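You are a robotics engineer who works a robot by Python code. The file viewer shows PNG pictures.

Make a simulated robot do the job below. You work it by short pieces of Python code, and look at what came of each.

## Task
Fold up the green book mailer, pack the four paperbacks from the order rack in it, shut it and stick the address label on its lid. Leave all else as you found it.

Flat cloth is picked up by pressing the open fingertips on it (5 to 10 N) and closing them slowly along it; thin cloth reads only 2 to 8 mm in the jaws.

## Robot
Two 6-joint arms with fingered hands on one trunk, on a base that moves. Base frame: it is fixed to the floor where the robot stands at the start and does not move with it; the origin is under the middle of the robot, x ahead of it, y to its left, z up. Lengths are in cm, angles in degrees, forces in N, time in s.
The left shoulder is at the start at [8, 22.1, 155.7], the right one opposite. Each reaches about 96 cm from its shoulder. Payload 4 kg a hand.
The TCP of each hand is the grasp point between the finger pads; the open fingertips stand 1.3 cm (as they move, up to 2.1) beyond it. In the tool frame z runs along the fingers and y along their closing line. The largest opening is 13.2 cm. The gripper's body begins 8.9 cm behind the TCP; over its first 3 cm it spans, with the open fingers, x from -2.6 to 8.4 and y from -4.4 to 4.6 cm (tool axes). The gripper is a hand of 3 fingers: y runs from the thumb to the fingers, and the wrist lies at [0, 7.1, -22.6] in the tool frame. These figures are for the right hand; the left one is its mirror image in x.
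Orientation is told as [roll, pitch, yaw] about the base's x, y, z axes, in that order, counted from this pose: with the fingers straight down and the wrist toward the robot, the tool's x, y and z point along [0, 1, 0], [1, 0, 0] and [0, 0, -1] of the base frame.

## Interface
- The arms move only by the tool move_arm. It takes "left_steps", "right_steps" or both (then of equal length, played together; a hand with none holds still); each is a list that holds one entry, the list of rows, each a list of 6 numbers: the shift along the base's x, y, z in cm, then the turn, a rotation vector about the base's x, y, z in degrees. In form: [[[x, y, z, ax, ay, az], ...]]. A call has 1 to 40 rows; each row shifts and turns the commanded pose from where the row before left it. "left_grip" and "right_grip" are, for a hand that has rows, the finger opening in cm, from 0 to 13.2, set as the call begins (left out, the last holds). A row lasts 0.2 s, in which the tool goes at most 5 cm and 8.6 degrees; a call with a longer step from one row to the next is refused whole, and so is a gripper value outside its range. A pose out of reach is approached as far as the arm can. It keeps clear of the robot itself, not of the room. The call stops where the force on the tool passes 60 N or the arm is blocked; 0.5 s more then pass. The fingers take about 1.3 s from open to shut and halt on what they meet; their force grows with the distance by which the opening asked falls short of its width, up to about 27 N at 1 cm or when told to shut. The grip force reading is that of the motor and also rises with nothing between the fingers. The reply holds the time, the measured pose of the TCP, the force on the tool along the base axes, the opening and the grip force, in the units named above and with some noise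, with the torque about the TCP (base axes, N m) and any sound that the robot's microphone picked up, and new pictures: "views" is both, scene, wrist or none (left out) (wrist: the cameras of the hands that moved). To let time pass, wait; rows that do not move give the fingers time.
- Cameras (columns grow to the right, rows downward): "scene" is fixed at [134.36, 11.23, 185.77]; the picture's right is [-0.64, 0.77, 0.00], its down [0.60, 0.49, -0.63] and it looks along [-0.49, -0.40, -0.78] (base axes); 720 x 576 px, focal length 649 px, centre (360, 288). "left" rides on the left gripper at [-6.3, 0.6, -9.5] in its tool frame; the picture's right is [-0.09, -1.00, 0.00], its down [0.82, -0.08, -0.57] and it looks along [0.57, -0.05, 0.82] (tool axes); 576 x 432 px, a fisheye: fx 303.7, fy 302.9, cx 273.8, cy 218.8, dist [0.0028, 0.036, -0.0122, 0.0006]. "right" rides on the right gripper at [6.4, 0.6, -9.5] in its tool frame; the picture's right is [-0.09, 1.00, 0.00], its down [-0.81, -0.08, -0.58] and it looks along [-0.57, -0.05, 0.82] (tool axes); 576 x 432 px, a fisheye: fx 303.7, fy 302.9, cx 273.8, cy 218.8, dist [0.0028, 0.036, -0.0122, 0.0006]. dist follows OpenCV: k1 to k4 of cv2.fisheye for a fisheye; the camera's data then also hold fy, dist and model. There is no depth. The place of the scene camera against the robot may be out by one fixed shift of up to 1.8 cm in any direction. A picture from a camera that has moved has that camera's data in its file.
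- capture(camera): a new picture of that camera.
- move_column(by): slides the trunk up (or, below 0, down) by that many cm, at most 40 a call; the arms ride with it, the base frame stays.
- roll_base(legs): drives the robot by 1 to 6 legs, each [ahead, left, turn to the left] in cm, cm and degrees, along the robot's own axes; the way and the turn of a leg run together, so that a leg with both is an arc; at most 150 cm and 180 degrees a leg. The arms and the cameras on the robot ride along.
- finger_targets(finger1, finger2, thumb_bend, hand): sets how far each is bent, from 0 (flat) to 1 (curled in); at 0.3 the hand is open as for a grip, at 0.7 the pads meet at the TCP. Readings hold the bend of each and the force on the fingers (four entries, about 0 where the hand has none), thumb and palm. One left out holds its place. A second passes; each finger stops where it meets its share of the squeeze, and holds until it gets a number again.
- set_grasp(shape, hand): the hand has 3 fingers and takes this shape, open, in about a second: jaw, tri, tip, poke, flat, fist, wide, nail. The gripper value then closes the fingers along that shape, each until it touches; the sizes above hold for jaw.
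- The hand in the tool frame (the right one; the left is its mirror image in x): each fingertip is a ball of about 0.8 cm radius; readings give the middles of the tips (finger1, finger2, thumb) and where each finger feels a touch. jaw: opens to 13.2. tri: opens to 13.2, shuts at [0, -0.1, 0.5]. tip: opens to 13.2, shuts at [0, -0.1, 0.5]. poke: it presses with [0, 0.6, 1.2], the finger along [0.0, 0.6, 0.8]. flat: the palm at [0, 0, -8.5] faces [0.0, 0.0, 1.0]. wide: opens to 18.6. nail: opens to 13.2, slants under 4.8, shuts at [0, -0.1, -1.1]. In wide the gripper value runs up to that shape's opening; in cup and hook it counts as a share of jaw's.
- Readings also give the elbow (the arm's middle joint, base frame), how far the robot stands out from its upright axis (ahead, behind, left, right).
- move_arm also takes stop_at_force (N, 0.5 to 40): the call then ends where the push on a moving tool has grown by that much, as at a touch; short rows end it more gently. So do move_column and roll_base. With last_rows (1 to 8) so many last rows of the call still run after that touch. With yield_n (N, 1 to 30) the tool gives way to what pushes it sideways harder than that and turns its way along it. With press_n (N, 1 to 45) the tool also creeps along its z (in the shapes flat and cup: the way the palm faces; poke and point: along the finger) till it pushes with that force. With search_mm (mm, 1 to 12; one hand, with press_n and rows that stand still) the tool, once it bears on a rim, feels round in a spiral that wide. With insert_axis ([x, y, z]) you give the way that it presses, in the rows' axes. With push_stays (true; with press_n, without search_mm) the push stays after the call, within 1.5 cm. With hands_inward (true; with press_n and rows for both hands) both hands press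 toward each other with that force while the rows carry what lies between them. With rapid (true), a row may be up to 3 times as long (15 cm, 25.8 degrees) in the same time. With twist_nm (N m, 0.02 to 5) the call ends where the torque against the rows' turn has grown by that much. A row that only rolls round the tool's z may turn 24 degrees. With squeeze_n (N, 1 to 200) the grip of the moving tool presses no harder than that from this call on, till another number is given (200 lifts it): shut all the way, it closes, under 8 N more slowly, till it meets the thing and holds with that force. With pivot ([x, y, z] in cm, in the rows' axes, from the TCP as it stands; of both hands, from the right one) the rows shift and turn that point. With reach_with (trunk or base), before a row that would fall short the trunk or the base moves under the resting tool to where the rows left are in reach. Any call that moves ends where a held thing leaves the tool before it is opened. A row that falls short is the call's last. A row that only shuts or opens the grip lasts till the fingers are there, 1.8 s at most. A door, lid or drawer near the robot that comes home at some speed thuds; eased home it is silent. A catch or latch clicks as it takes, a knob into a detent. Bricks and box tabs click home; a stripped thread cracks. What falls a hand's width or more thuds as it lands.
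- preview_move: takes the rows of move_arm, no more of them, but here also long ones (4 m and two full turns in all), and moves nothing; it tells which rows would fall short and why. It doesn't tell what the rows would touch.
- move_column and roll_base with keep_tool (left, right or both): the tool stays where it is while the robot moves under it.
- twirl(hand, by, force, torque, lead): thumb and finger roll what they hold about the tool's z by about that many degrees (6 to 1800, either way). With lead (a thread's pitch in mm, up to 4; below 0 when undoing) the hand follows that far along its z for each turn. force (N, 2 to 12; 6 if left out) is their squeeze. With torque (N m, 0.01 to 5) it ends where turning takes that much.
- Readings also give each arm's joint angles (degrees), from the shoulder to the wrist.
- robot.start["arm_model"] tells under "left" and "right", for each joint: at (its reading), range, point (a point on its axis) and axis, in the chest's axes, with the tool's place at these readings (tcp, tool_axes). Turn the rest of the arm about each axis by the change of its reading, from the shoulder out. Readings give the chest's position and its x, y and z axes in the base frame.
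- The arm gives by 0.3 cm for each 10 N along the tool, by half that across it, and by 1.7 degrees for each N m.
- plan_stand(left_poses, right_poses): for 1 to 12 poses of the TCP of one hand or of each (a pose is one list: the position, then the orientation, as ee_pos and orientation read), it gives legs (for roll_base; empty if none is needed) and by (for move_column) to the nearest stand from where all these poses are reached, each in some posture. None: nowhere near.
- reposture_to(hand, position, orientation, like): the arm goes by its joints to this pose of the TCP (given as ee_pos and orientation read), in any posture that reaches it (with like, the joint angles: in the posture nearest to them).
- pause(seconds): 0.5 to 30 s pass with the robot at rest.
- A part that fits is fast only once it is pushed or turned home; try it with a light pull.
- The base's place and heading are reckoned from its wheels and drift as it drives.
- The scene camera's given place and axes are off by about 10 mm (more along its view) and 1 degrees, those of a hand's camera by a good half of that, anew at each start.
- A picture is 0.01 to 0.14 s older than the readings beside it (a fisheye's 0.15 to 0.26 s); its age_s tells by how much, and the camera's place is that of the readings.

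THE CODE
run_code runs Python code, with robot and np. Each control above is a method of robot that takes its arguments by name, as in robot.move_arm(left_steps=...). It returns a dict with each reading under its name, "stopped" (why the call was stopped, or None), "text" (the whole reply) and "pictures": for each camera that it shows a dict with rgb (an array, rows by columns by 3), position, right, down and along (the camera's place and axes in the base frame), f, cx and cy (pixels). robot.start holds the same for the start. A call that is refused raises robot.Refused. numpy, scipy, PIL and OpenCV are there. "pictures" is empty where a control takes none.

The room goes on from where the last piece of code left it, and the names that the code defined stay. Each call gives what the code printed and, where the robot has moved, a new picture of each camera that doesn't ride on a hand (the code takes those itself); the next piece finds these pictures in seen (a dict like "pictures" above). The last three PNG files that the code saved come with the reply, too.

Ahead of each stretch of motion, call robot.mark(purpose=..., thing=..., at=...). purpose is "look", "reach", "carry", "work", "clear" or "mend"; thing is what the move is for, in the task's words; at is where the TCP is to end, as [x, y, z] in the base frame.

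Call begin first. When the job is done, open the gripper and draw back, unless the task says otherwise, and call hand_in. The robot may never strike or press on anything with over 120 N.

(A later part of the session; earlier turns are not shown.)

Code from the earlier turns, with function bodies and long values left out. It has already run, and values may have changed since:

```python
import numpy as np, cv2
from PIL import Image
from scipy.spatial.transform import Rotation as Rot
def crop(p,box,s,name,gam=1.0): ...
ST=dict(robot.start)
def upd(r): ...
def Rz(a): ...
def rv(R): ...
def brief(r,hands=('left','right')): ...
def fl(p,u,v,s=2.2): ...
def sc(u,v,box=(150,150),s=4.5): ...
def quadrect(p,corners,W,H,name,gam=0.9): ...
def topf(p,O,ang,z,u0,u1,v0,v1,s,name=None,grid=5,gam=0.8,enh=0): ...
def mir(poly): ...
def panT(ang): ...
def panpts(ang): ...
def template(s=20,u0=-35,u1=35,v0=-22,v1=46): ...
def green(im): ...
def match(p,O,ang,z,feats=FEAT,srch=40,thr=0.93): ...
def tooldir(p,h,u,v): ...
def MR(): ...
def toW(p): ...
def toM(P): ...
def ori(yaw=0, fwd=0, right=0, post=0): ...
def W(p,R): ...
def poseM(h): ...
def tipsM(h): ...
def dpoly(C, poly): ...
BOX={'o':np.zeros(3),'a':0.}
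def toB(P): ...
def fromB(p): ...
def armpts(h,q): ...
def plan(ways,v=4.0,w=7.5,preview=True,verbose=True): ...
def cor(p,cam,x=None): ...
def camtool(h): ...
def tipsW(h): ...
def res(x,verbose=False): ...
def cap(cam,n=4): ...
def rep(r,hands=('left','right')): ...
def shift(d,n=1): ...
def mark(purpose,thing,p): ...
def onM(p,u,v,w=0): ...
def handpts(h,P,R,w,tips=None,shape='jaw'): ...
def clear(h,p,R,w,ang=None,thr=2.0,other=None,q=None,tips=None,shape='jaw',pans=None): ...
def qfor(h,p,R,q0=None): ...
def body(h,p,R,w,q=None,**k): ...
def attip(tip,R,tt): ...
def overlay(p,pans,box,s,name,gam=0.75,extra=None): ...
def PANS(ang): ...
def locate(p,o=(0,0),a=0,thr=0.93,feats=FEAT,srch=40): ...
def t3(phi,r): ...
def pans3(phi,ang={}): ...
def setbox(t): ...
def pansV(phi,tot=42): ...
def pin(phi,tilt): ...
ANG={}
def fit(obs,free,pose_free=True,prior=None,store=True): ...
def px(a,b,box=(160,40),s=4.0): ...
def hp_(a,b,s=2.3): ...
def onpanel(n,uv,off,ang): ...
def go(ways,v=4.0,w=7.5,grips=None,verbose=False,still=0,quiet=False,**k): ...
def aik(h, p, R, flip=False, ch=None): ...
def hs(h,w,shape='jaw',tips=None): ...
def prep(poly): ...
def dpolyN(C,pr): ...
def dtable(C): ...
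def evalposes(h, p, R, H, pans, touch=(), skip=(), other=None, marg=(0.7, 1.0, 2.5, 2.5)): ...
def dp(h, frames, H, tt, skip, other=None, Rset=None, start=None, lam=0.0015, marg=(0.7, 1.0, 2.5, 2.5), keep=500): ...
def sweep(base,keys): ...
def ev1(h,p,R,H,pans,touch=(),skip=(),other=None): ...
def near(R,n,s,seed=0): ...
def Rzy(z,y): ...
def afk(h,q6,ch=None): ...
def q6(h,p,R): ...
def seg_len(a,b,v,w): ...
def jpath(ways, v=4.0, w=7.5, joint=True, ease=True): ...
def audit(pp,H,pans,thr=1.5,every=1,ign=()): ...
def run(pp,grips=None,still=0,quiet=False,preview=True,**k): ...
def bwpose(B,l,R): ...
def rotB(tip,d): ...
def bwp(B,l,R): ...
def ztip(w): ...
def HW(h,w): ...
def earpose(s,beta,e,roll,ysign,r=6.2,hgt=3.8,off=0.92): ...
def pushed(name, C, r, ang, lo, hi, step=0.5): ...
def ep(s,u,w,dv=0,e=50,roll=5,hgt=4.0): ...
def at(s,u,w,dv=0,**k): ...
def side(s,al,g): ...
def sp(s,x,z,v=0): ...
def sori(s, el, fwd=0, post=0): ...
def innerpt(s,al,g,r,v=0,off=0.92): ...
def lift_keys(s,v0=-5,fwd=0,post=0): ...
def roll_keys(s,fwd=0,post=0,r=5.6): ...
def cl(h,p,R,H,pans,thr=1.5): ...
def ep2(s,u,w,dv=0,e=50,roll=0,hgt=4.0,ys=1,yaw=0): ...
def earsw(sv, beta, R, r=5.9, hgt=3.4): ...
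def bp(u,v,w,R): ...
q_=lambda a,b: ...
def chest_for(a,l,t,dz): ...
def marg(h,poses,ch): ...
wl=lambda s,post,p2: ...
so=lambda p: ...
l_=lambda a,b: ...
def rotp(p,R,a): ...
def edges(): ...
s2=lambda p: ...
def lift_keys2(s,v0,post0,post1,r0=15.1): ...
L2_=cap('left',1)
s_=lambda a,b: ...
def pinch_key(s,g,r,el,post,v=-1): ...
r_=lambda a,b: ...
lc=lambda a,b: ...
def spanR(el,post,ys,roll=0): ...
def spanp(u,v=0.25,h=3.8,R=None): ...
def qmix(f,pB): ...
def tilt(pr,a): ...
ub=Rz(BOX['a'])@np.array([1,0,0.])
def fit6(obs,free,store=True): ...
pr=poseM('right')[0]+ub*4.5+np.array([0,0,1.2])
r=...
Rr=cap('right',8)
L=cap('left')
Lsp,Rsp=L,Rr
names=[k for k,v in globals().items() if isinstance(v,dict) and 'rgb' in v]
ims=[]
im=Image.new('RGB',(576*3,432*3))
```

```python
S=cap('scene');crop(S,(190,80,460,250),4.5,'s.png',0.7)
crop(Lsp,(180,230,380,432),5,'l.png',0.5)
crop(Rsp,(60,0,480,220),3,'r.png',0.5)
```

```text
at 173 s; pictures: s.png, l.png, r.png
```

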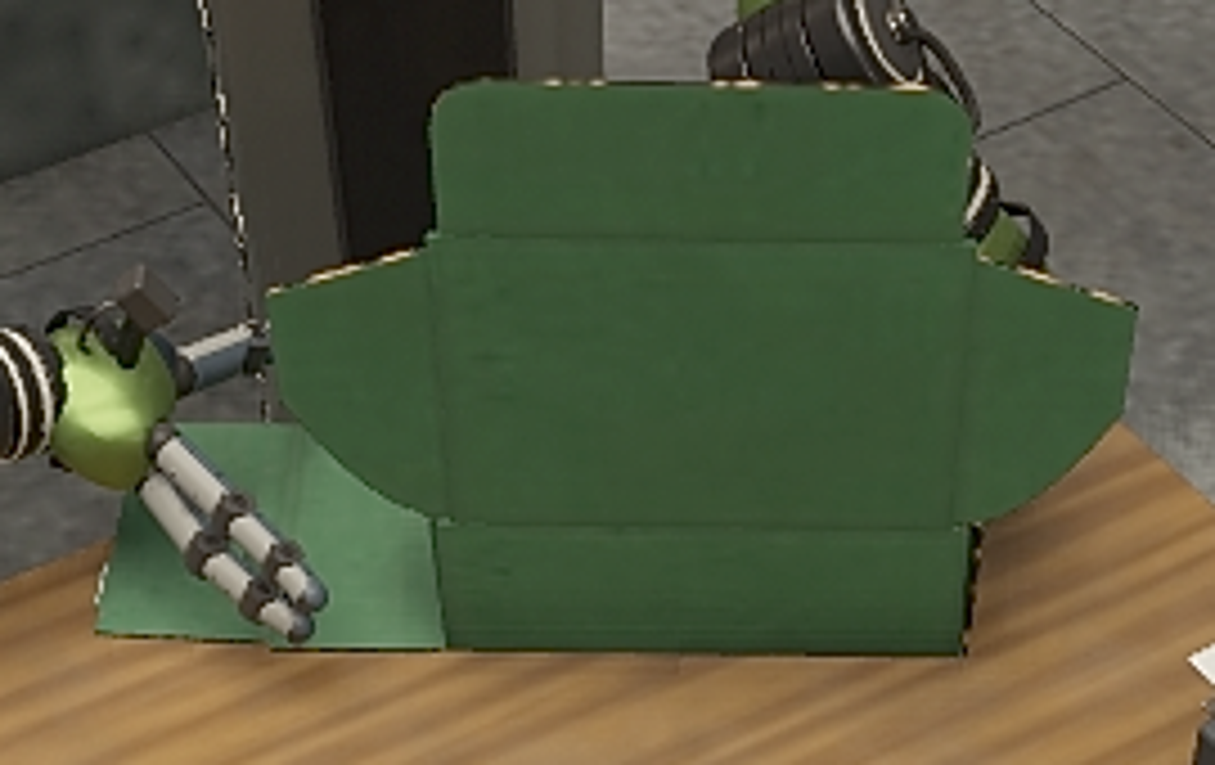

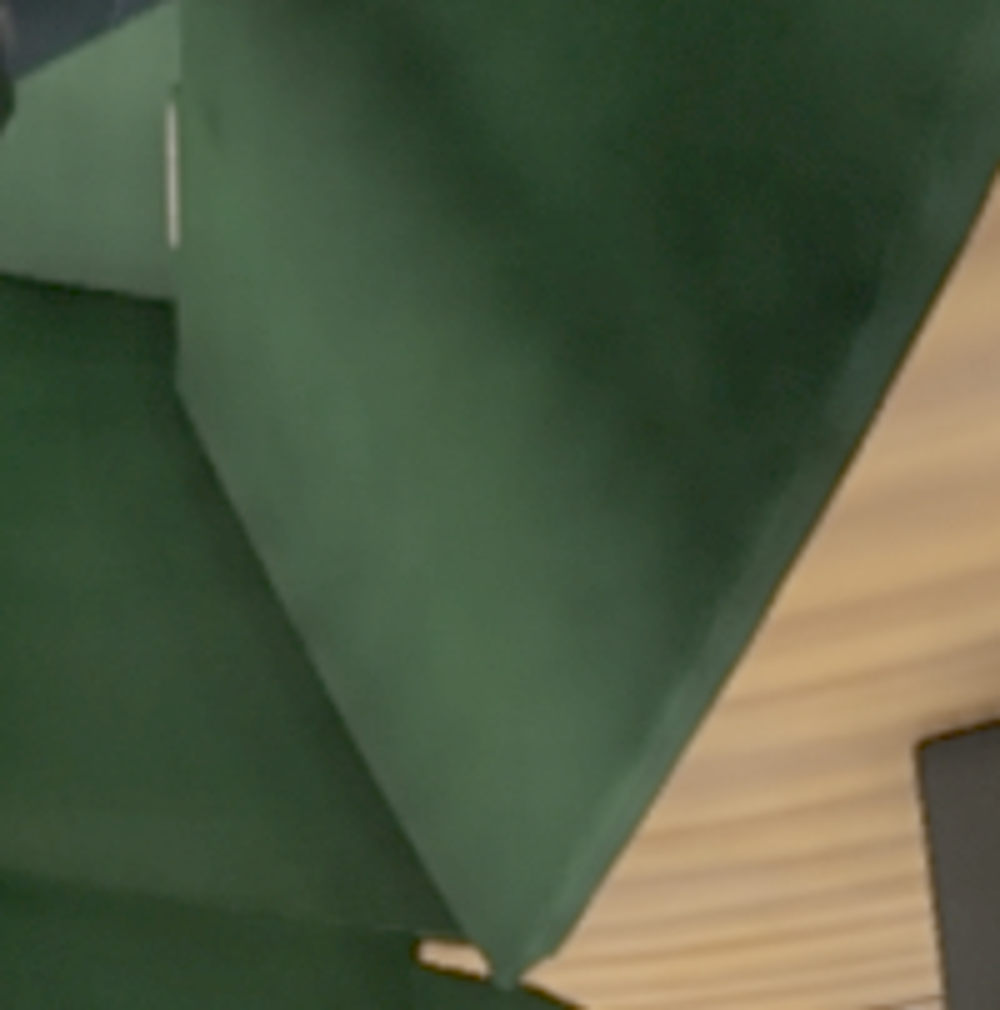

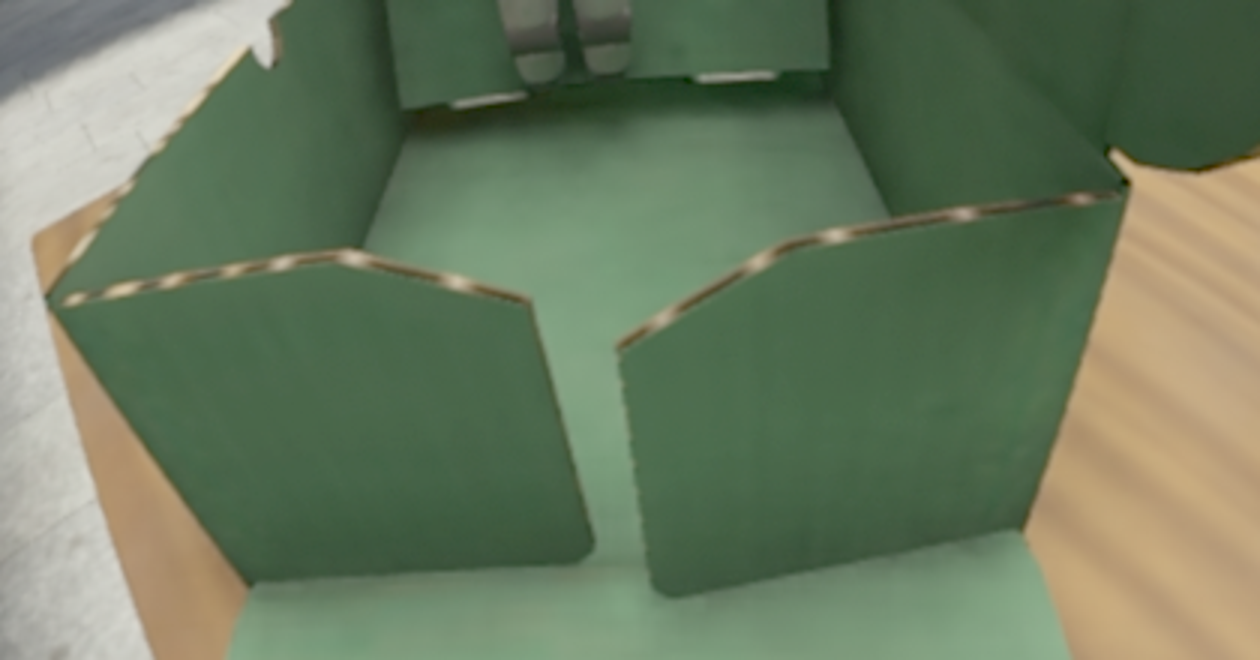

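```python
s_=lambda a,b:px(a,b,(190,80),4.5);r_=lambda a,b:px(a,b,(60,0),3);lc=lambda a,b:px(a,b,(180,230),5);ld=lambda a,b:px(a,b,(380,0),8)
ANG.update(SL=82,PL=55,IL=100,B=90,F=88)
obs=[(S,'IR',(28.8,7.55),s_(96,632)),(S,'base',(12.2,8.1),s_(445,650)),(S,'base',(-12.3,8.1),s_(965,655)),(S,'wR',(18.4,28.6),s_(267,292)),(S,'wL',(-18.4,28.6),s_(1138,307)),
(Rsp,'base',(12.2,-8.1),r_(250,584)),(Rsp,'base',(12.2,8.1),r_(1024,529)),(Rsp,'F',(12.1,-16.05),r_(48,297)),(Rsp,'B',(12.1,16),r_(1128,184)),(Rsp,'eFR',(19.7,-14.4),r_(530,300)),(Rsp,'eBR',(19.7,14.4),r_(618,347)),(Rsp,'eFR',(19.7,-8.3),r_(597,560)),(Rsp,'eBR',(19.7,8.3),r_(653,600)),
(Rsp,'IL',(-28.8,-7.55),r_(402,109)),(Rsp,'IL',(-28.8,7.55),r_(829,69)),
(Lsp,'IL',(-28.8,7.55),lc(177,390)),(Lsp,'IL',(-21.1,7.8),lc(508,985)),(Lsp,'SL',(-20.4,8.1),lc(548,958)),(Lsp,'IL',(-21.1,-7.8),ld(520,275)),(Lsp,'SL',(-20.4,-8.1),ld(665,160)),(Lsp,'lid',(-11.3,16),lc(420,940))]
fit(obs,['F','B','lid','eFR','eBR','SL','PL','IL'])
overlay(Lsp,PANS(ANG),(0,0,576,432),2,'l.png',0.6);overlay(Rsp,PANS(ANG),(0,0,576,432),2,'r.png',0.6)
for n in ('SL','PL','IL'): print(n,np.array([toB(x) for x in PANS(ANG)[n]]).round(2).tolist())
print([toB(t).round(2) for t in tipsM('left')]);edges()
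```

```text
box [-10.9   -7.48 -16.05] {'F': (86.7, 1.0), 'B': (89.8, 1.3), 'lid': (2.8, 2.3), 'eFR': (84.7, 1.5), 'eBR': (78.8, 1.7), 'SL': (86.1, 0.8), 'PL': (52.5, 7.2), 'IL': (99.1, 7.1)} res [1.7 1.1 0.8 1.2 0.1 1.6 2.2 1.1 2.  0.6 0.9 0.1 0.2 1.8 2.7 1.6 0.5 0.3 0.3 1.2 1.9]
SL [[-12.3, -8.1, 0.0], [-12.85, -8.1, 8.08], [-12.85, 8.1, 8.08], [-12.3, 8.1, 0.0]]
PL [[-12.85, -7.8, 8.08], [-12.33, -7.8, 8.54], [-12.33, 7.8, 8.54], [-12.85, 7.8, 8.08]]
IL [[-12.33, -7.8, 8.54], [-8.21, -7.55, 2.03], [-8.21, 7.55, 2.03], [-12.33, 7.8, 8.54]]
[array([-7.8 , -2.28,  2.75]), array([-7.76,  0.09,  2.73]), array([-13.99,  -1.31,   2.59])]
(-28.8, -7.55) [-40.7  -6.8] [-26.    5.7]
(-28.8, 7.55) [-36.5   7.7] [-38.5  -2.8]
(28.8, -7.55) [ 14.7 -22.7] [  6.2 -42.2]
(28.8, 7.55) [18.9 -8.2] [ -6.3 -50.6]
(12.3, -8) [ -1.3 -18.6] [ -2.6 -28.2]
(-12.3, -8) [-24.9 -11.8] [-16.4  -7.8]
at 173 s; pictures: l.png, r.png
```

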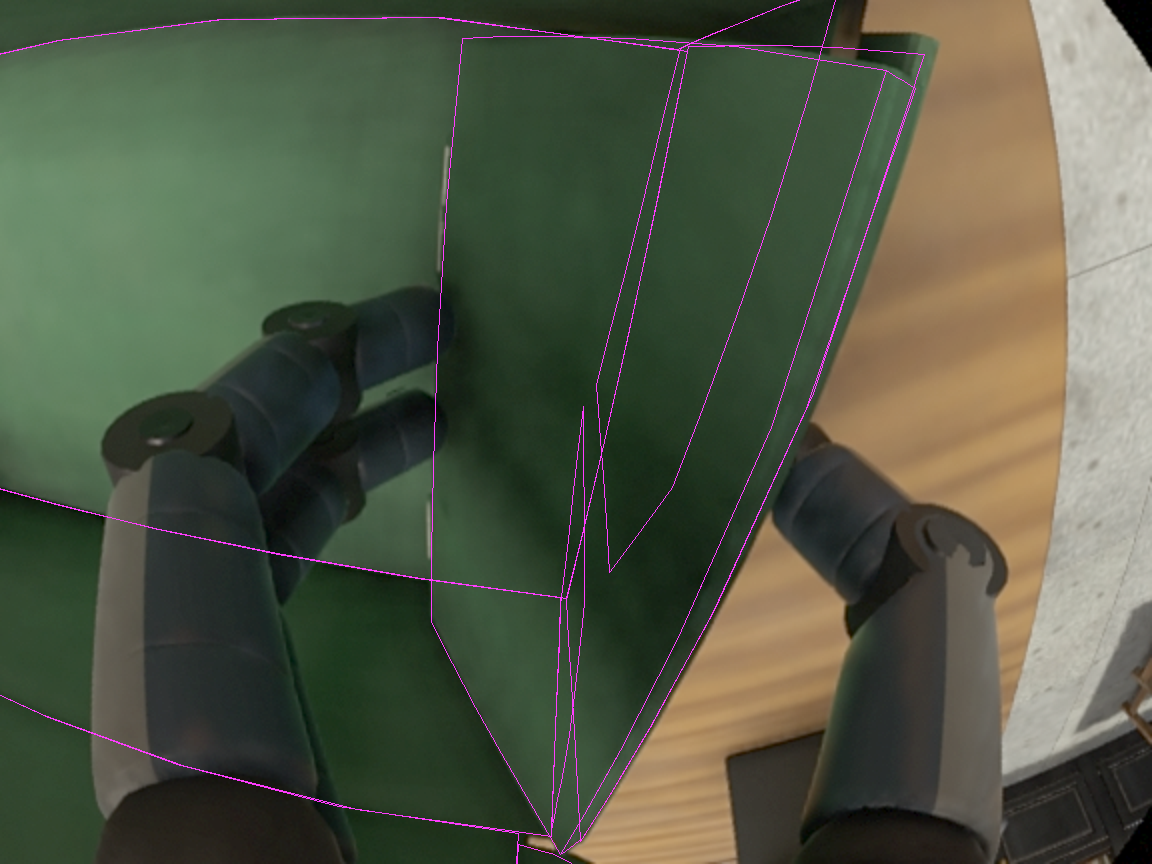

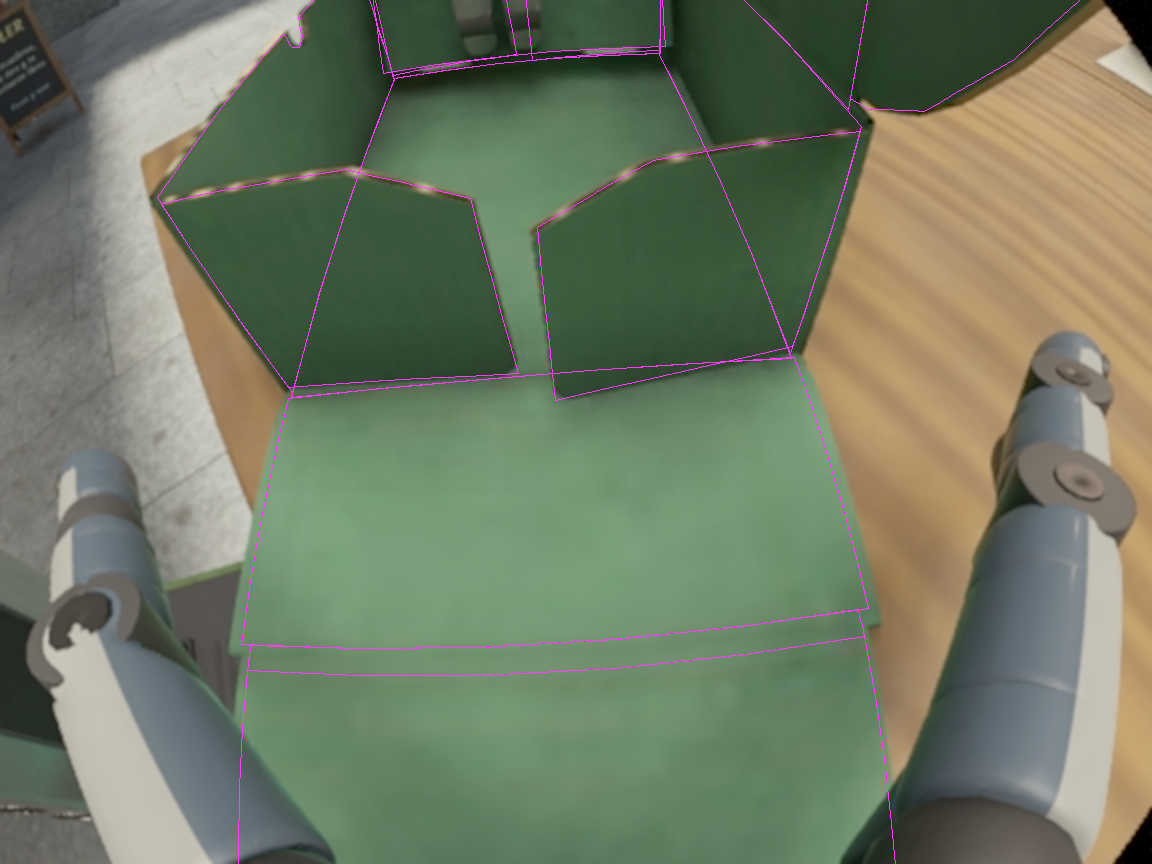

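```python
AP={**ANG,'SL':88,'PL':67,'IL':113}
kL=(fromB((-12.1,-0.2,3.0)),sori(-1,73,3,0));HL1=hs('left',0.8)
q,ok,d,oth=cl('left',*kL,HL1,PANS(AP),1.5);print('left',q,ok,d)
H12=HW('right',12.0);F2=np.array([-1.2,6.8,0.5])
for el in (12,18,24):
  for post in (0,-12,-25):
    for roll in (0,-8):
      R=spanR(el,post,1,roll);p=fromB((-12.0,-5.3,9.3))-R@F2
      q,ok,d,(C,r)=cl('right',p,R,H12,PANS(AP),1.2)
      print(el,post,roll,q,ok,d,'hands',round(float((np.linalg.norm(C[:,None]-oth[0][None],axis=2)-r[:,None]-oth[1][None]).min()),1))
```

```text
left [ -8.  11.  74. -23. -80. -93.] True {'eBL': -0.1, 'eFL': 0.0, 'SL': -0.1, 'PL': 0.6, 'IL': 0.0}
12 0 0 [-27.   9.  57.  82. -84. -16.] True {'eFL': 0.5, 'SL': 0.4, 'PL': 0.0, 'IL': 0.0} hands 0.8
12 0 -8 [-27.   8.  57.  78. -82. -22.] True {'F': 1.1, 'eFL': 0.5, 'SL': 0.4, 'PL': 0.0, 'IL': 0.0} hands 0.6
12 -12 0 [-32.   3.  63.  89. -68. -14.] True {'F': 1.1, 'eFL': 0.5, 'SL': 0.4, 'PL': 0.0, 'IL': 0.0} hands 0.9
12 -12 -8 [-33.   3.  64.  84. -67. -18.] True {'F': 0.8, 'eFL': 0.5, 'SL': 0.4, 'PL': 0.0, 'IL': 0.0} hands 0.6
12 -25 0 [-40.   0.  67.  98. -49. -14.] True {'F': 1.0, 'eFL': 0.5, 'SL': 0.4, 'PL': 0.0, 'IL': 0.0} hands 1.0
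12 -25 -8 [-40.   0.  67.  91. -48. -16.] True {'F': 0.8, 'eFL': 0.5, 'SL': 0.4, 'PL': 0.0, 'IL': 0.0} hands 0.7
18 0 0 [-28.   7.  63.  78. -83.  -7.] True {'eFL': 0.5, 'SL': 0.4, 'PL': 0.0, 'IL': 0.0} hands 0.7
18 0 -8 [-28.   7.  63.  73. -82. -12.] True {'eFL': 0.5, 'SL': 0.4, 'PL': 0.0, 'IL': 0.0} hands 0.5
18 -12 0 [-33.   2.  69.  82. -68.  -3.] True {'eFL': 0.5, 'SL': 0.4, 'PL': 0.0, 'IL': 0.0} hands 0.8
18 -12 -8 [-33.   2.  69.  77. -67.  -7.] True {'eFL': 0.5, 'SL': 0.4, 'PL': 0.0, 'IL': 0.0} hands 0.5
18 -25 0 [-40.  -0.  72.  88. -48.  -1.] True {'eFL': 0.5, 'SL': 0.4, 'PL': 0.0, 'IL': 0.0} hands 0.8
18 -25 -8 [-40.  -0.  72.  81. -48.  -2.] True {'eFL': 0.5, 'SL': 0.4, 'PL': 0.0, 'IL': 0.0} hands 0.6
24 0 0 [-29.   7.  68.  73. -83.   2.] True {'eFL': 0.5, 'SL': 0.4, 'PL': 0.0, 'IL': 0.0} hands 0.6
24 0 -8 [-29.   6.  68.  68. -83.  -4.] True {'eFL': 0.5, 'SL': 0.4, 'PL': 0.0, 'IL': 0.0} hands 0.4
24 -12 0 [-34.   2.  73.  76. -68.   7.] True {'eFL': 0.5, 'SL': 0.4, 'PL': 0.0, 'IL': 0.0} hands 0.7
24 -12 -8 [-34.   2.  73.  70. -68.   3.] True {'eFL': 0.5, 'SL': 0.4, 'PL': 0.0, 'IL': 0.0} hands 0.5
24 -25 0 [-40.  -0.  76.  78. -49.  12.] True {'eFL': 0.5, 'SL': 0.4, 'PL': 0.0, 'IL': 0.0} hands 0.7
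24 -25 -8 [-41.  -0.  76.  72. -50.  11.] True {'eFL': 0.5, 'SL': 0.4, 'PL': 0.0, 'IL': 0.0} hands 0.4
at 173 s; pictures: none, as the robot has not moved
```

```python
R=spanR(17,-8,1,0)
for elL,vL,fw,po in ((73,-0.2,3,0),(70,0.8,2,0),(70,0.8,2,-8),(68,0.8,0,-8),(70,0.8,2,-14)):
    kL=(fromB((-12.1,vL,3.0)),sori(-1,elL,fw,po));q,ok,d,oth=cl('left',*kL,HL1,PANS(AP),2.0)
    out=[]
    for vR in (-3.8,-4.6,-5.4,-6.2):
        p=fromB((-11.9,vR,9.3))-R@F2;_,_,d2,(C,r)=cl('right',p,R,H12,PANS(AP),1.2);D=np.linalg.norm(C[:,None]-oth[0][None],axis=2)-r[:,None]-oth[1][None];i,j=np.unravel_index(D.argmin(),D.shape);out.append((round(float(D.min()),1),int(i),int(j)))
    print(elL,vL,fw,po,q,d,out)
```

```text
73 -0.2 3 0 [ -8.  11.  74. -23. -80. -93.] {'base': 1.5, 'eBL': -0.1, 'eFL': 0.0, 'SL': -0.1, 'PL': 0.6, 'IL': 0.0, 'table': 1.6} [(0.2, 11, 0), (0.9, 11, 0), (0.8, 11, 39), (0.3, 11, 39)]
70 0.8 2 0 [ -7.  14.  70. -20. -80. -95.] {'base': 1.5, 'eBL': -0.1, 'eFL': 0.0, 'SL': -0.1, 'PL': 0.4, 'IL': 0.0, 'table': 1.5} [(1.2, 11, 0), (0.9, 11, 39), (0.6, 11, 39), (0.5, 11, 39)]
70 0.8 2 -8 [  -7.   14.   70.  -19.  -77. -103.] {'base': 1.4, 'eBL': 0.1, 'eFL': -0.2, 'SL': -0.2, 'PL': 0.2, 'IL': -0.1, 'table': 1.5} [(1.2, 11, 1), (1.5, 11, 39), (1.3, 11, 39), (1.3, 11, 39)]
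68 0.8 0 -8 [  -6.   16.   67.  -17.  -78. -105.] {'base': 1.4, 'eBL': 0.1, 'eFL': -0.2, 'SL': -0.2, 'PL': 0.1, 'IL': -0.1, 'wL': 1.9, 'T': 1.7, 'table': 1.5} [(1.4, 11, 1), (1.8, 11, 39), (1.7, 11, 39), (1.8, 11, 39)]
70 0.8 2 -14 [  -7.   14.   69.  -18.  -75. -109.] {'base': 1.4, 'eBL': 0.2, 'eFL': -0.3, 'SL': -0.2, 'PL': 0.1, 'IL': -0.3, 'table': 1.5} [(1.1, 23, 3), (1.9, 23, 3), (1.9, 11, 39), (2.0, 11, 39)]
at 173 s; pictures: none, as the robot has not moved
```

```python
kL=(fromB((-12.0,0.7,3.0)),sori(-1,72,2,-7))
Rq=spanR(17,-8,1,0);kR=(fromB((-11.0,-4.9,11.3))-Rq@F2,Rq)
wR_=[(fromB((19.5,-4.5,9.0)),spanR(21,-6,1)),(fromB((13,-10.5,13.2)),spanR(19,-10,1)),(fromB((0,-12,13.6)),spanR(17,-10,1)),kR]
ppR=jpath({'right':wR_},v=4.0,w=7)['right'];n=len(ppR)
pl0=poseM('left');ppL=[]
for i in range(n):
    t=min(1,(i+1)/5.);t=t*t*(3-2*t);ppL.append((pl0[0]*(1-t)+kL[0]*t,Rot.from_rotvec(np.radians(rv(kL[1]@pl0[1].T))*t).as_matrix()@pl0[1]))
pp={'left':ppL,'right':ppR}
audit(pp,{'left':HL1,'right':lambda t:HW('right',max(12.0,18.4-t*(n-1)*2))},PANS(AP),thr=1.2,ign=('eBL','eFL','SL','PL','IL'))
```

```text
left 12 rows ok True qmin [ -16.   11.   70.  -36.  -86. -100.] qmax [ -8.  14.  73. -21. -77. -85.]
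right 12 rows ok True qmin [ -29.  -15.   50.   50. -122.  -31.] qmax [ 23.  12.  91.  80. -75.  -2.]
  10  hands 3.0
  11  hands 1.6
at 173 s; pictures: none, as the robot has not moved
```

```python
wR_=[(fromB((18.5,-4.0,9.0)),spanR(21,-17,1)),(fromB((12,-10.0,13.2)),spanR(19,-24,1)),(fromB((0,-11.5,13.6)),spanR(17,-16,1)),kR]
ppR=jpath({'right':wR_},v=4.0,w=7)['right'];n=len(ppR)
pl0=poseM('left');ppL=[]
for i in range(n):
    t=min(1,(i+1)/5.);t=t*t*(3-2*t);ppL.append((pl0[0]*(1-t)+kL[0]*t,Rot.from_rotvec(np.radians(rv(kL[1]@pl0[1].T))*t).as_matrix()@pl0[1]))
pp={'left':ppL,'right':ppR}
audit(pp,{'left':HL1,'right':lambda t:HW('right',max(12.0,18.4-t*(n-1)*1))},PANS(AP),thr=1.2,ign=('eBL','eFL','SL','PL','IL'))
if np.abs(np.array([q6('right',*x) for x in ppR])[:,4]).max()<113.5:
    mark('mend','green book mailer, left roll-over',kR[0])
    r=run(pp,{'left':0.3,'right':12.0},squeeze_n=8)
    print(ST['left_fingertips'],[toB(t).round(2) for t in tipsM('left')],ST['right_fingertips'],[toB(t).round(2) for t in tipsM('right')])
    Rr=cap('right');L=cap('left');overlay(L,PANS(AP),(0,0,576,432),2,'l.png',0.6);overlay(Rr,PANS(AP),(0,0,576,432),2,'r.png',0.6)
```

```text
left 13 rows ok True qmin [ -16.   11.   70.  -36.  -86. -100.] qmax [ -8.  14.  73. -21. -77. -85.]
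right 13 rows ok True qmin [ -29.  -22.   46.   51. -114.  -31.] qmax [ 23.  14.  97.  80. -75.  -1.]
  11  hands 3.0
  12  hands 1.6
at 173 s; pictures: none, as the robot has not moved
```

```python
wR_=[(fromB((18.0,-3.6,9.0)),spanR(21,-20,1)),(fromB((11.5,-9.6,13.0)),spanR(19,-28,1)),(fromB((0,-11.5,13.6)),spanR(17,-18,1)),kR]
ppR=jpath({'right':wR_},v=4.0,w=7)['right'];n=len(ppR)
pl0=poseM('left');ppL=[]
for i in range(n):
    t=min(1,(i+1)/5.);t=t*t*(3-2*t);ppL.append((pl0[0]*(1-t)+kL[0]*t,Rot.from_rotvec(np.radians(rv(kL[1]@pl0[1].T))*t).as_matrix()@pl0[1]))
pp={'left':ppL,'right':ppR}
audit(pp,{'left':HL1,'right':lambda t:HW('right',max(12.0,18.4-t*(n-1)*1))},PANS(AP),thr=1.2,ign=('eBL','eFL','SL','PL','IL'))
if np.abs(np.array([q6('right',*x) for x in ppR])[:,4]).max()<113.5:
    mark('mend','green book mailer, left roll-over',kR[0])
    r=run(pp,{'left':0.3,'right':12.0},squeeze_n=8)
    print(ST['left_fingertips'],[toB(t).round(2) for t in tipsM('left')],ST['right_fingertips'],[toB(t).round(2) for t in tipsM('right')])
    Rr=cap('right');L=cap('left');overlay(L,PANS(AP),(0,0,576,432),2,'l.png',0.6);overlay(Rr,PANS(AP),(0,0,576,432),2,'r.png',0.6)
```

```text
left 13 rows ok True qmin [ -16.   11.   70.  -36.  -86. -100.] qmax [ -8.  14.  73. -21. -77. -85.]
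right 13 rows ok True qmin [ -29.  -23.   46.   51. -114.  -31.] qmax [ 23.  14.  97.  80. -75.  -1.]
  12  hands 1.6
at 173 s; pictures: none, as the robot has not moved
```

```python
print(ST['right_joint angles'],np.array([q6('right',*x) for x in ppR])[:,4].round())
mark('mend','green book mailer, left roll-over',kR[0])
r=run(pp,{'left':0.3,'right':12.0},squeeze_n=8)
print(ST['left_fingertips'],[toB(t).round(2) for t in tipsM('left')],ST['right_fingertips'],[toB(t).round(2) for t in tipsM('right')])
Rr=cap('right');L=cap('left');overlay(L,PANS(AP),(0,0,576,432),2,'l.png',0.6);overlay(Rr,PANS(AP),(0,0,576,432),2,'r.png',0.6)
```

```text
[18.7, 16.7, 0.0, 41.1, 48.7, -114.6, -34.0] [-114. -113. -112. -108. -101.  -92.  -86.  -82.  -79.  -77.  -76.  -75.  -75.]
t 177.3 stopped: None
  left M [-22.32  -3.5    3.08] F [0.27 0.31 0.3 ] w 1.26 gf 8.1 ff [1.9, 1.8, 0.0, 0.0, 3.9, 0.1] tips [[-21.54, -5.18, 3.07], [-20.76, -2.92, 3.15], [-23.18, -3.14, 2.47]]
  right M [-25.63 -15.35  12.56] F [-0.33  0.99 -0.5 ] w 12.01 gf 0.1 ff [0.0, 0.1, 0.0, 0.1, 0.0, 0.1] tips [[-23.75, -8.82, 13.54], [-23.07, -9.03, 11.17], [-28.76, -21.54, 12.4]]
  > left_touch: [[-1.21, 0.7, 0.19], [1.09, 0.64, 0.1], [0.08, -0.47, 0.52]]
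[[-1.26, 1.3, 0.39], [1.13, 1.18, 0.34], [-0.01, -1.07, 0.3]] [array([-10.87,  -0.73,   3.04]), array([-10.74,   1.66,   3.12]), array([-13.  ,   0.78,   2.44])] [[1.2, 6.73, 0.58], [-1.27, 6.81, 0.6], [-0.05, -6.93, 0.41]] [array([-11.98,  -4.85,  13.51]), array([-11.27,  -4.86,  11.14]), array([-13.28, -18.45,  12.37])]
at 177 s; pictures: scene, l.png, r.png
```

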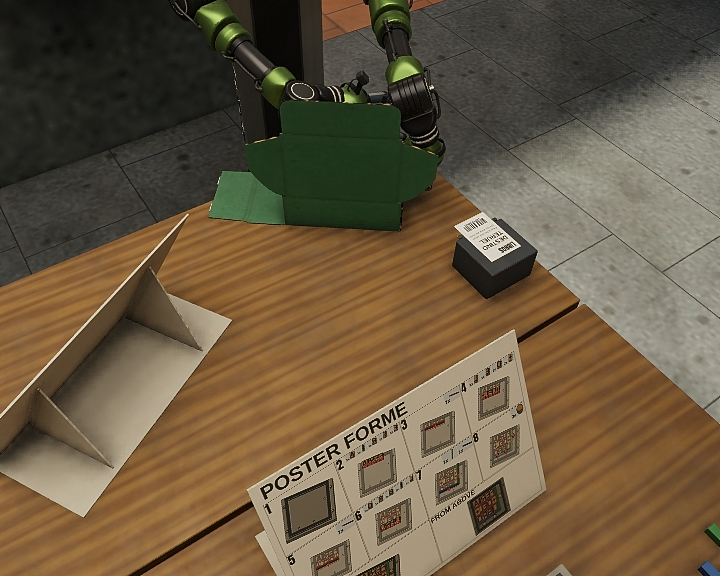

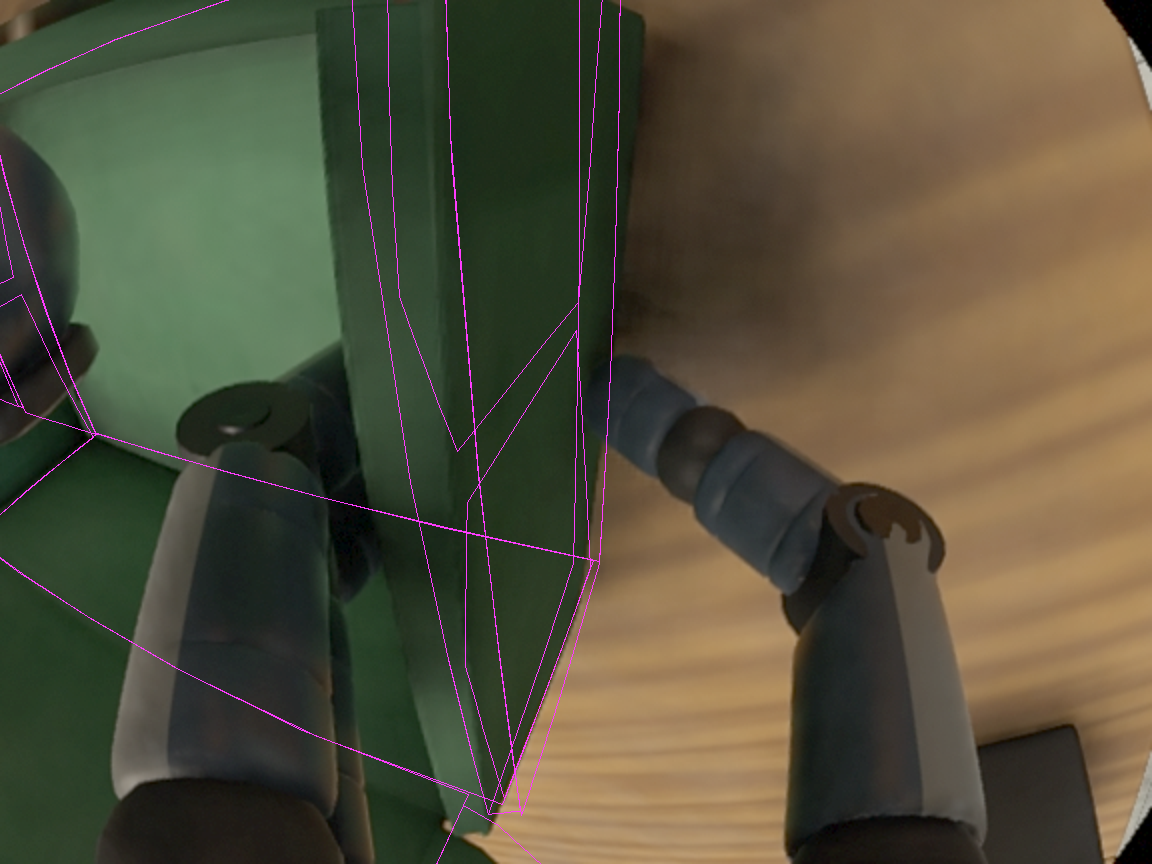

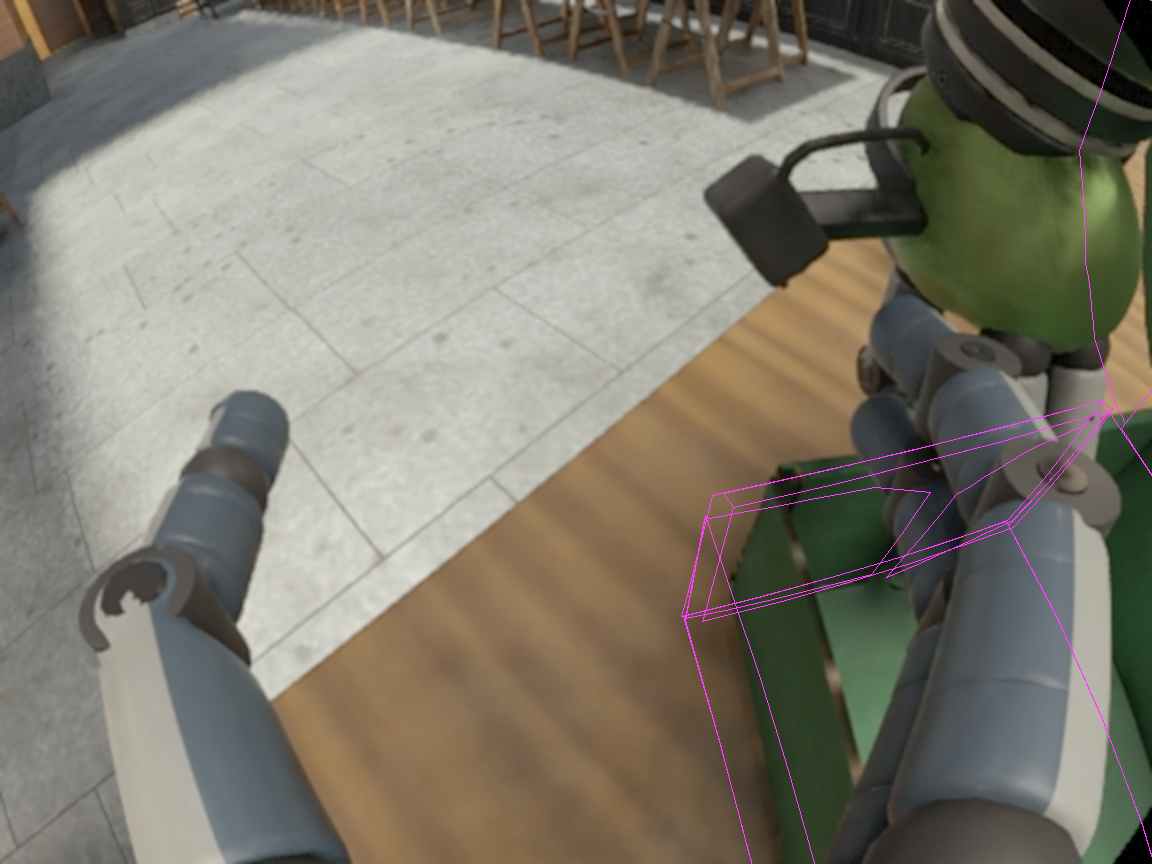

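```python
S=cap('scene');crop(S,(190,80,460,250),4.5,'s.png',0.7);crop(Rr,(330,170,500,432),4,'r.png',0.5)
```

```text
at 177 s; pictures: s.png, r.png
```

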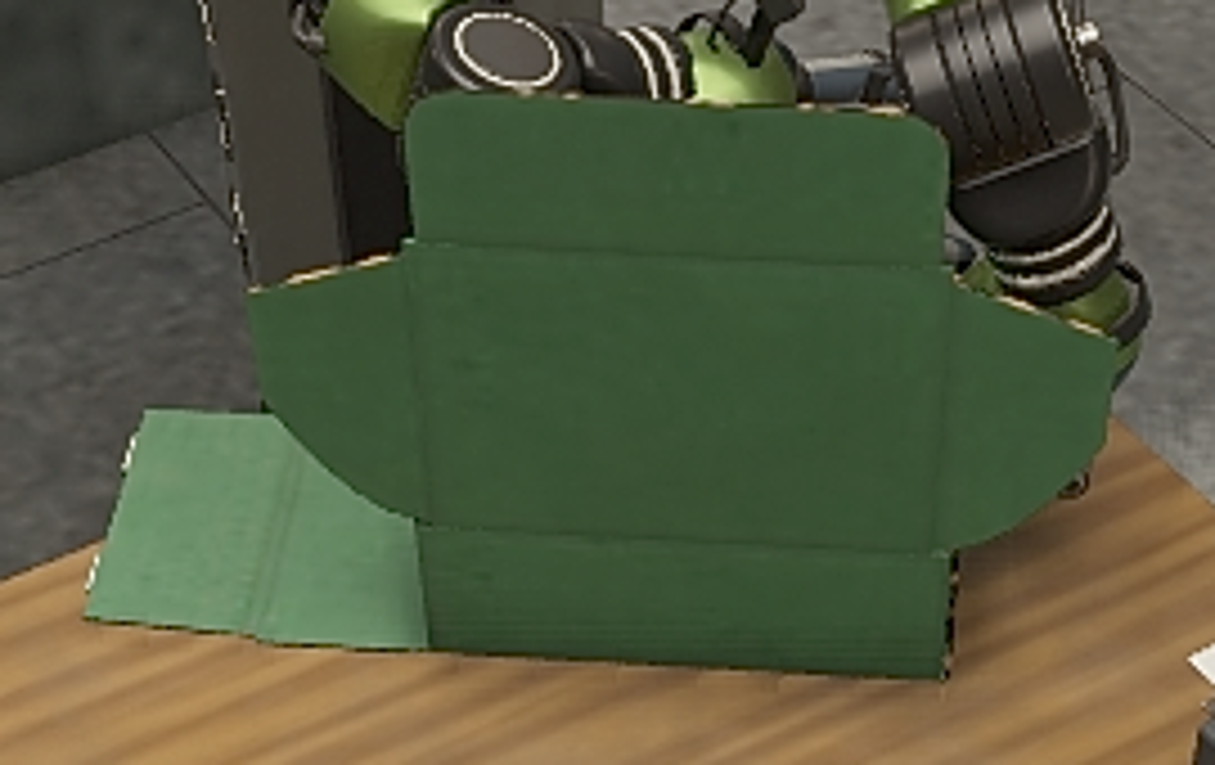

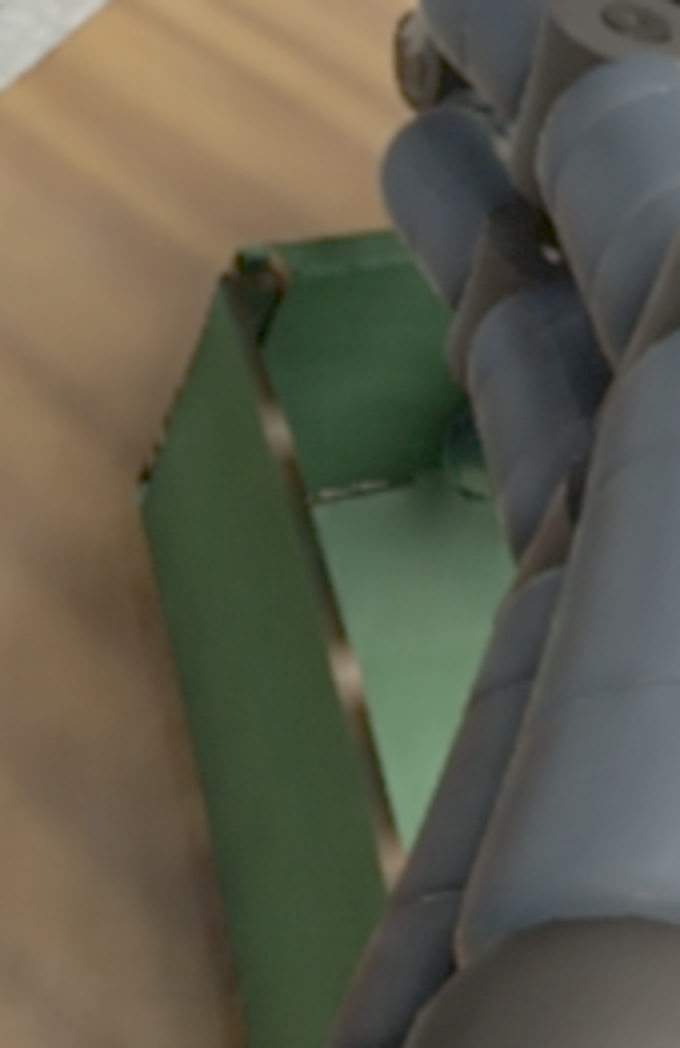

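```python
r_=lambda a,b:px(a,b,(330,170),4)
ANG.update(SL=90,PL=67,IL=113);BOX['a']=-20
obs=[(S,'IR',(28.8,7.55),s_(85,619)),(S,'IR',(28.8,-7.55),s_(146,409)),(S,'base',(12.2,8.1),s_(428,650)),(S,'base',(-12.3,8.1),s_(948,680)),(S,'wR',(18.4,28.6),s_(246,293)),(S,'wL',(-18.4,28.6),s_(1117,343)),
(Rr,'base',(-12.3,-8.1),r_(139,495)),(Rr,'F',(-12.1,-16.05),r_(228,277)),(Rr,'IL',(-21.1,-7.8),r_(280,266)),(Rr,'SL',(-20.4,-8.1),r_(242,258)),
(L,'base',(-12.4,-8.1),l_(643,16)),(L,'base',(-12.4,8.1),l_(600,556)),(L,'SL',(-20.4,8.1),l_(488,834)),(L,'IL',(-21.1,-7.8),l_(330,8)),(L,'base',(12.1,8),l_(97,433))]
fit(obs,['F','B','SL','PL'])
ANG['IL']=180-ANG['PL']
overlay(L,PANS(ANG),(0,0,576,432),2,'l.png',0.6);overlay(Rr,PANS(ANG),(330,170,500,432),4,'r.png',0.6)
for n in ('SL','PL'): print(n,np.array([toB(x) for x in PANS(ANG)[n]]).round(2).tolist())
print([toB(t).round(2) for t in tipsM('left')],[toB(t).round(2) for t in tipsM('right')]);edges()
```

```text
box [-10.4   -6.54 -20.22] {'F': (88.0, 1.1), 'B': (89.1, 0.7), 'SL': (89.1, 1.0), 'PL': (38.7, 14.9)} res [ 1.7  2.8  1.3  1.2  2.1  1.3  2.7  1.9  0.5  1.4  2.3 10.7  1.1  2.9  2.3]
SL [[-12.3, -8.1, 0.0], [-12.43, -8.1, 8.1], [-12.43, 8.1, 8.1], [-12.3, 8.1, 0.0]]
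PL [[-12.43, -7.8, 8.1], [-12.0, -7.8, 8.65], [-12.0, 7.8, 8.65], [-12.43, 7.8, 8.1]]
[array([-10.92,  -2.57,   3.04]), array([-10.97,  -0.18,   3.12]), array([-13.16,  -1.22,   2.44])] [array([-11.73,  -6.76,  13.51]), array([-11.03,  -6.72,  11.14]), array([-12.04, -20.42,  12.37])]
(-28.8, -7.55) [-40.   -3.7] [-28.8   4.1]
(-28.8, 7.55) [-34.8  10.5] [-40.6  -5.2]
(28.8, -7.55) [ 14.  -23.6] [  6.9 -41.2]
(28.8, 7.55) [19.2 -9.4] [ -5.  -50.6]
(12.3, -8) [ -1.6 -18.3] [ -3. -28.]
(-12.3, -8) [-24.7  -9.8] [-18.2  -8.6]
at 177 s; pictures: l.png, r.png
```

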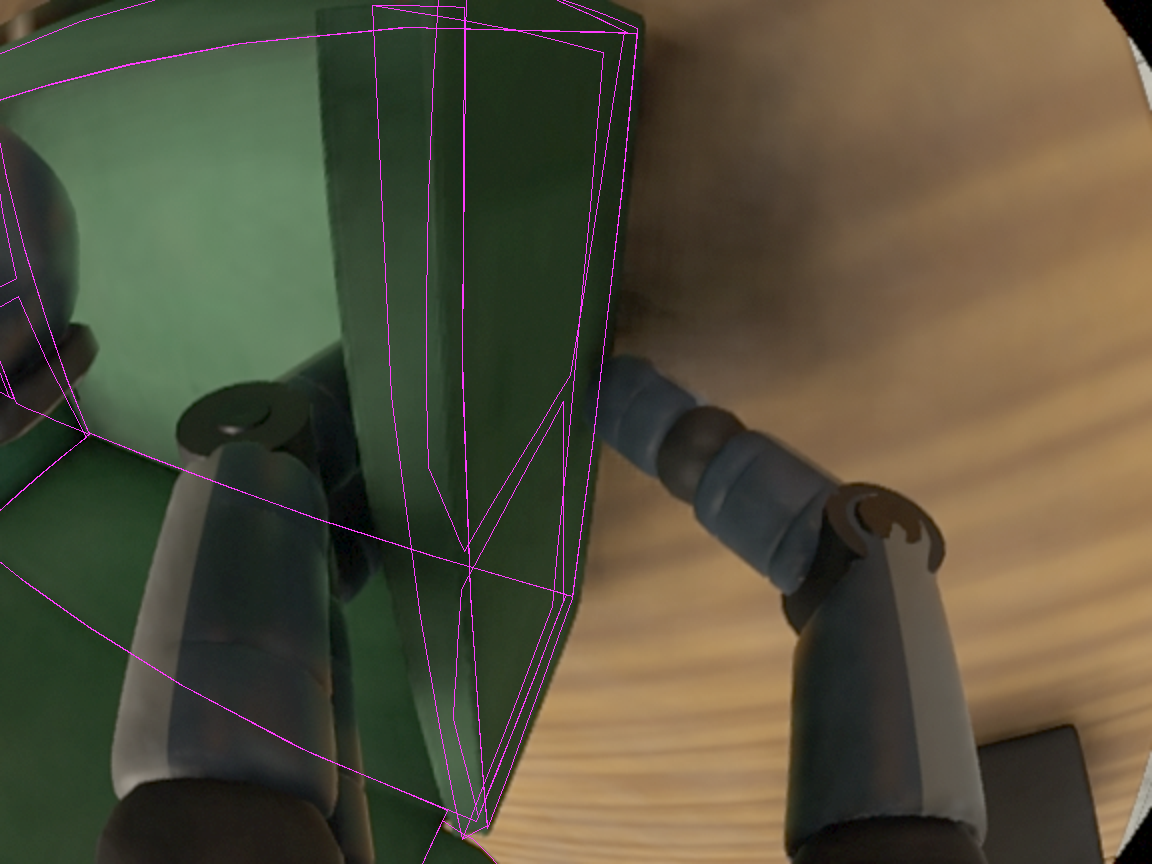

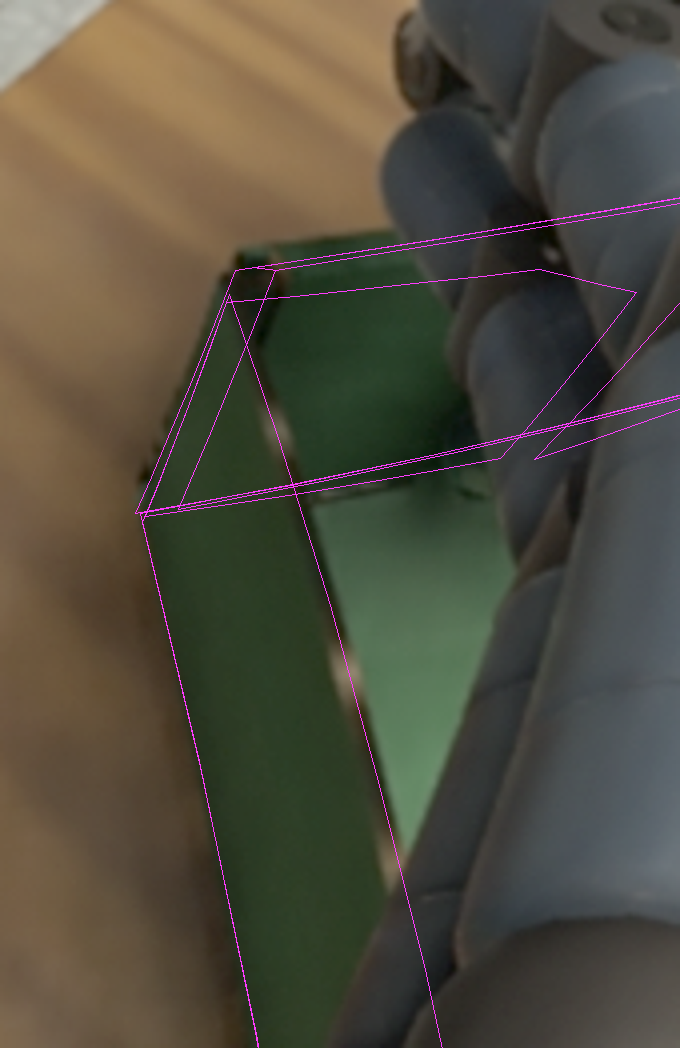

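```python
ub=Rz(BOX['a'])@np.array([1,0,0.])
d=fromB((-12.3,-6.1,10.0))-tipsM('right')[1]
mark('work','green book mailer, left roll-over',poseM('right')[0]+d-[0,0,1.2])
r=upd(robot.move_arm(right_steps=[shift(d,2)+shift((0,0,-2.0),7)],stop_at_force=20));rep(r)
print([toB(t).round(2) for t in tipsM('right')])
Rr=cap('right');L=cap('left');overlay(L,PANS(ANG),(0,0,576,432),2,'l.png',0.6);crop(Rr,(330,170,500,432),4,'r.png',0.5)
```

```text
t 179.7 stopped: None
  left M [-22.43  -3.49   2.97] F [-0.63  2.12  1.2 ] w 0.84 gf 7.8 ff [2.7, 2.7, 0.1, 0.0, 6.2, 0.0] tips [[-21.71, -5.1, 2.8], [-20.86, -2.79, 3.02], [-23.36, -3.07, 2.2]]
  right M [-26.83 -14.16   9.99] F [-1.33 -1.41 12.4 ] w 12.0 gf 0.1 ff [0.0, 12.3, 0.1, 0.0, 0.1, 0.0] tips [[-24.94, -7.67, 11.13], [-24.25, -7.82, 8.76], [-29.98, -20.34, 9.67]]
  > left_touch: [[-1.22, 0.57, 0.3], [1.11, 0.51, 0.21], [0.0, -0.49, 0.61]]
  > right_touch: [-, [-1.73, 6.81, 0.0], -]
[array([-13.25,  -6.08,  11.1 ]), array([-12.55,  -5.99,   8.73]), array([-13.6 , -19.72,   9.64])]
at 180 s; pictures: scene, l.png, r.png
```

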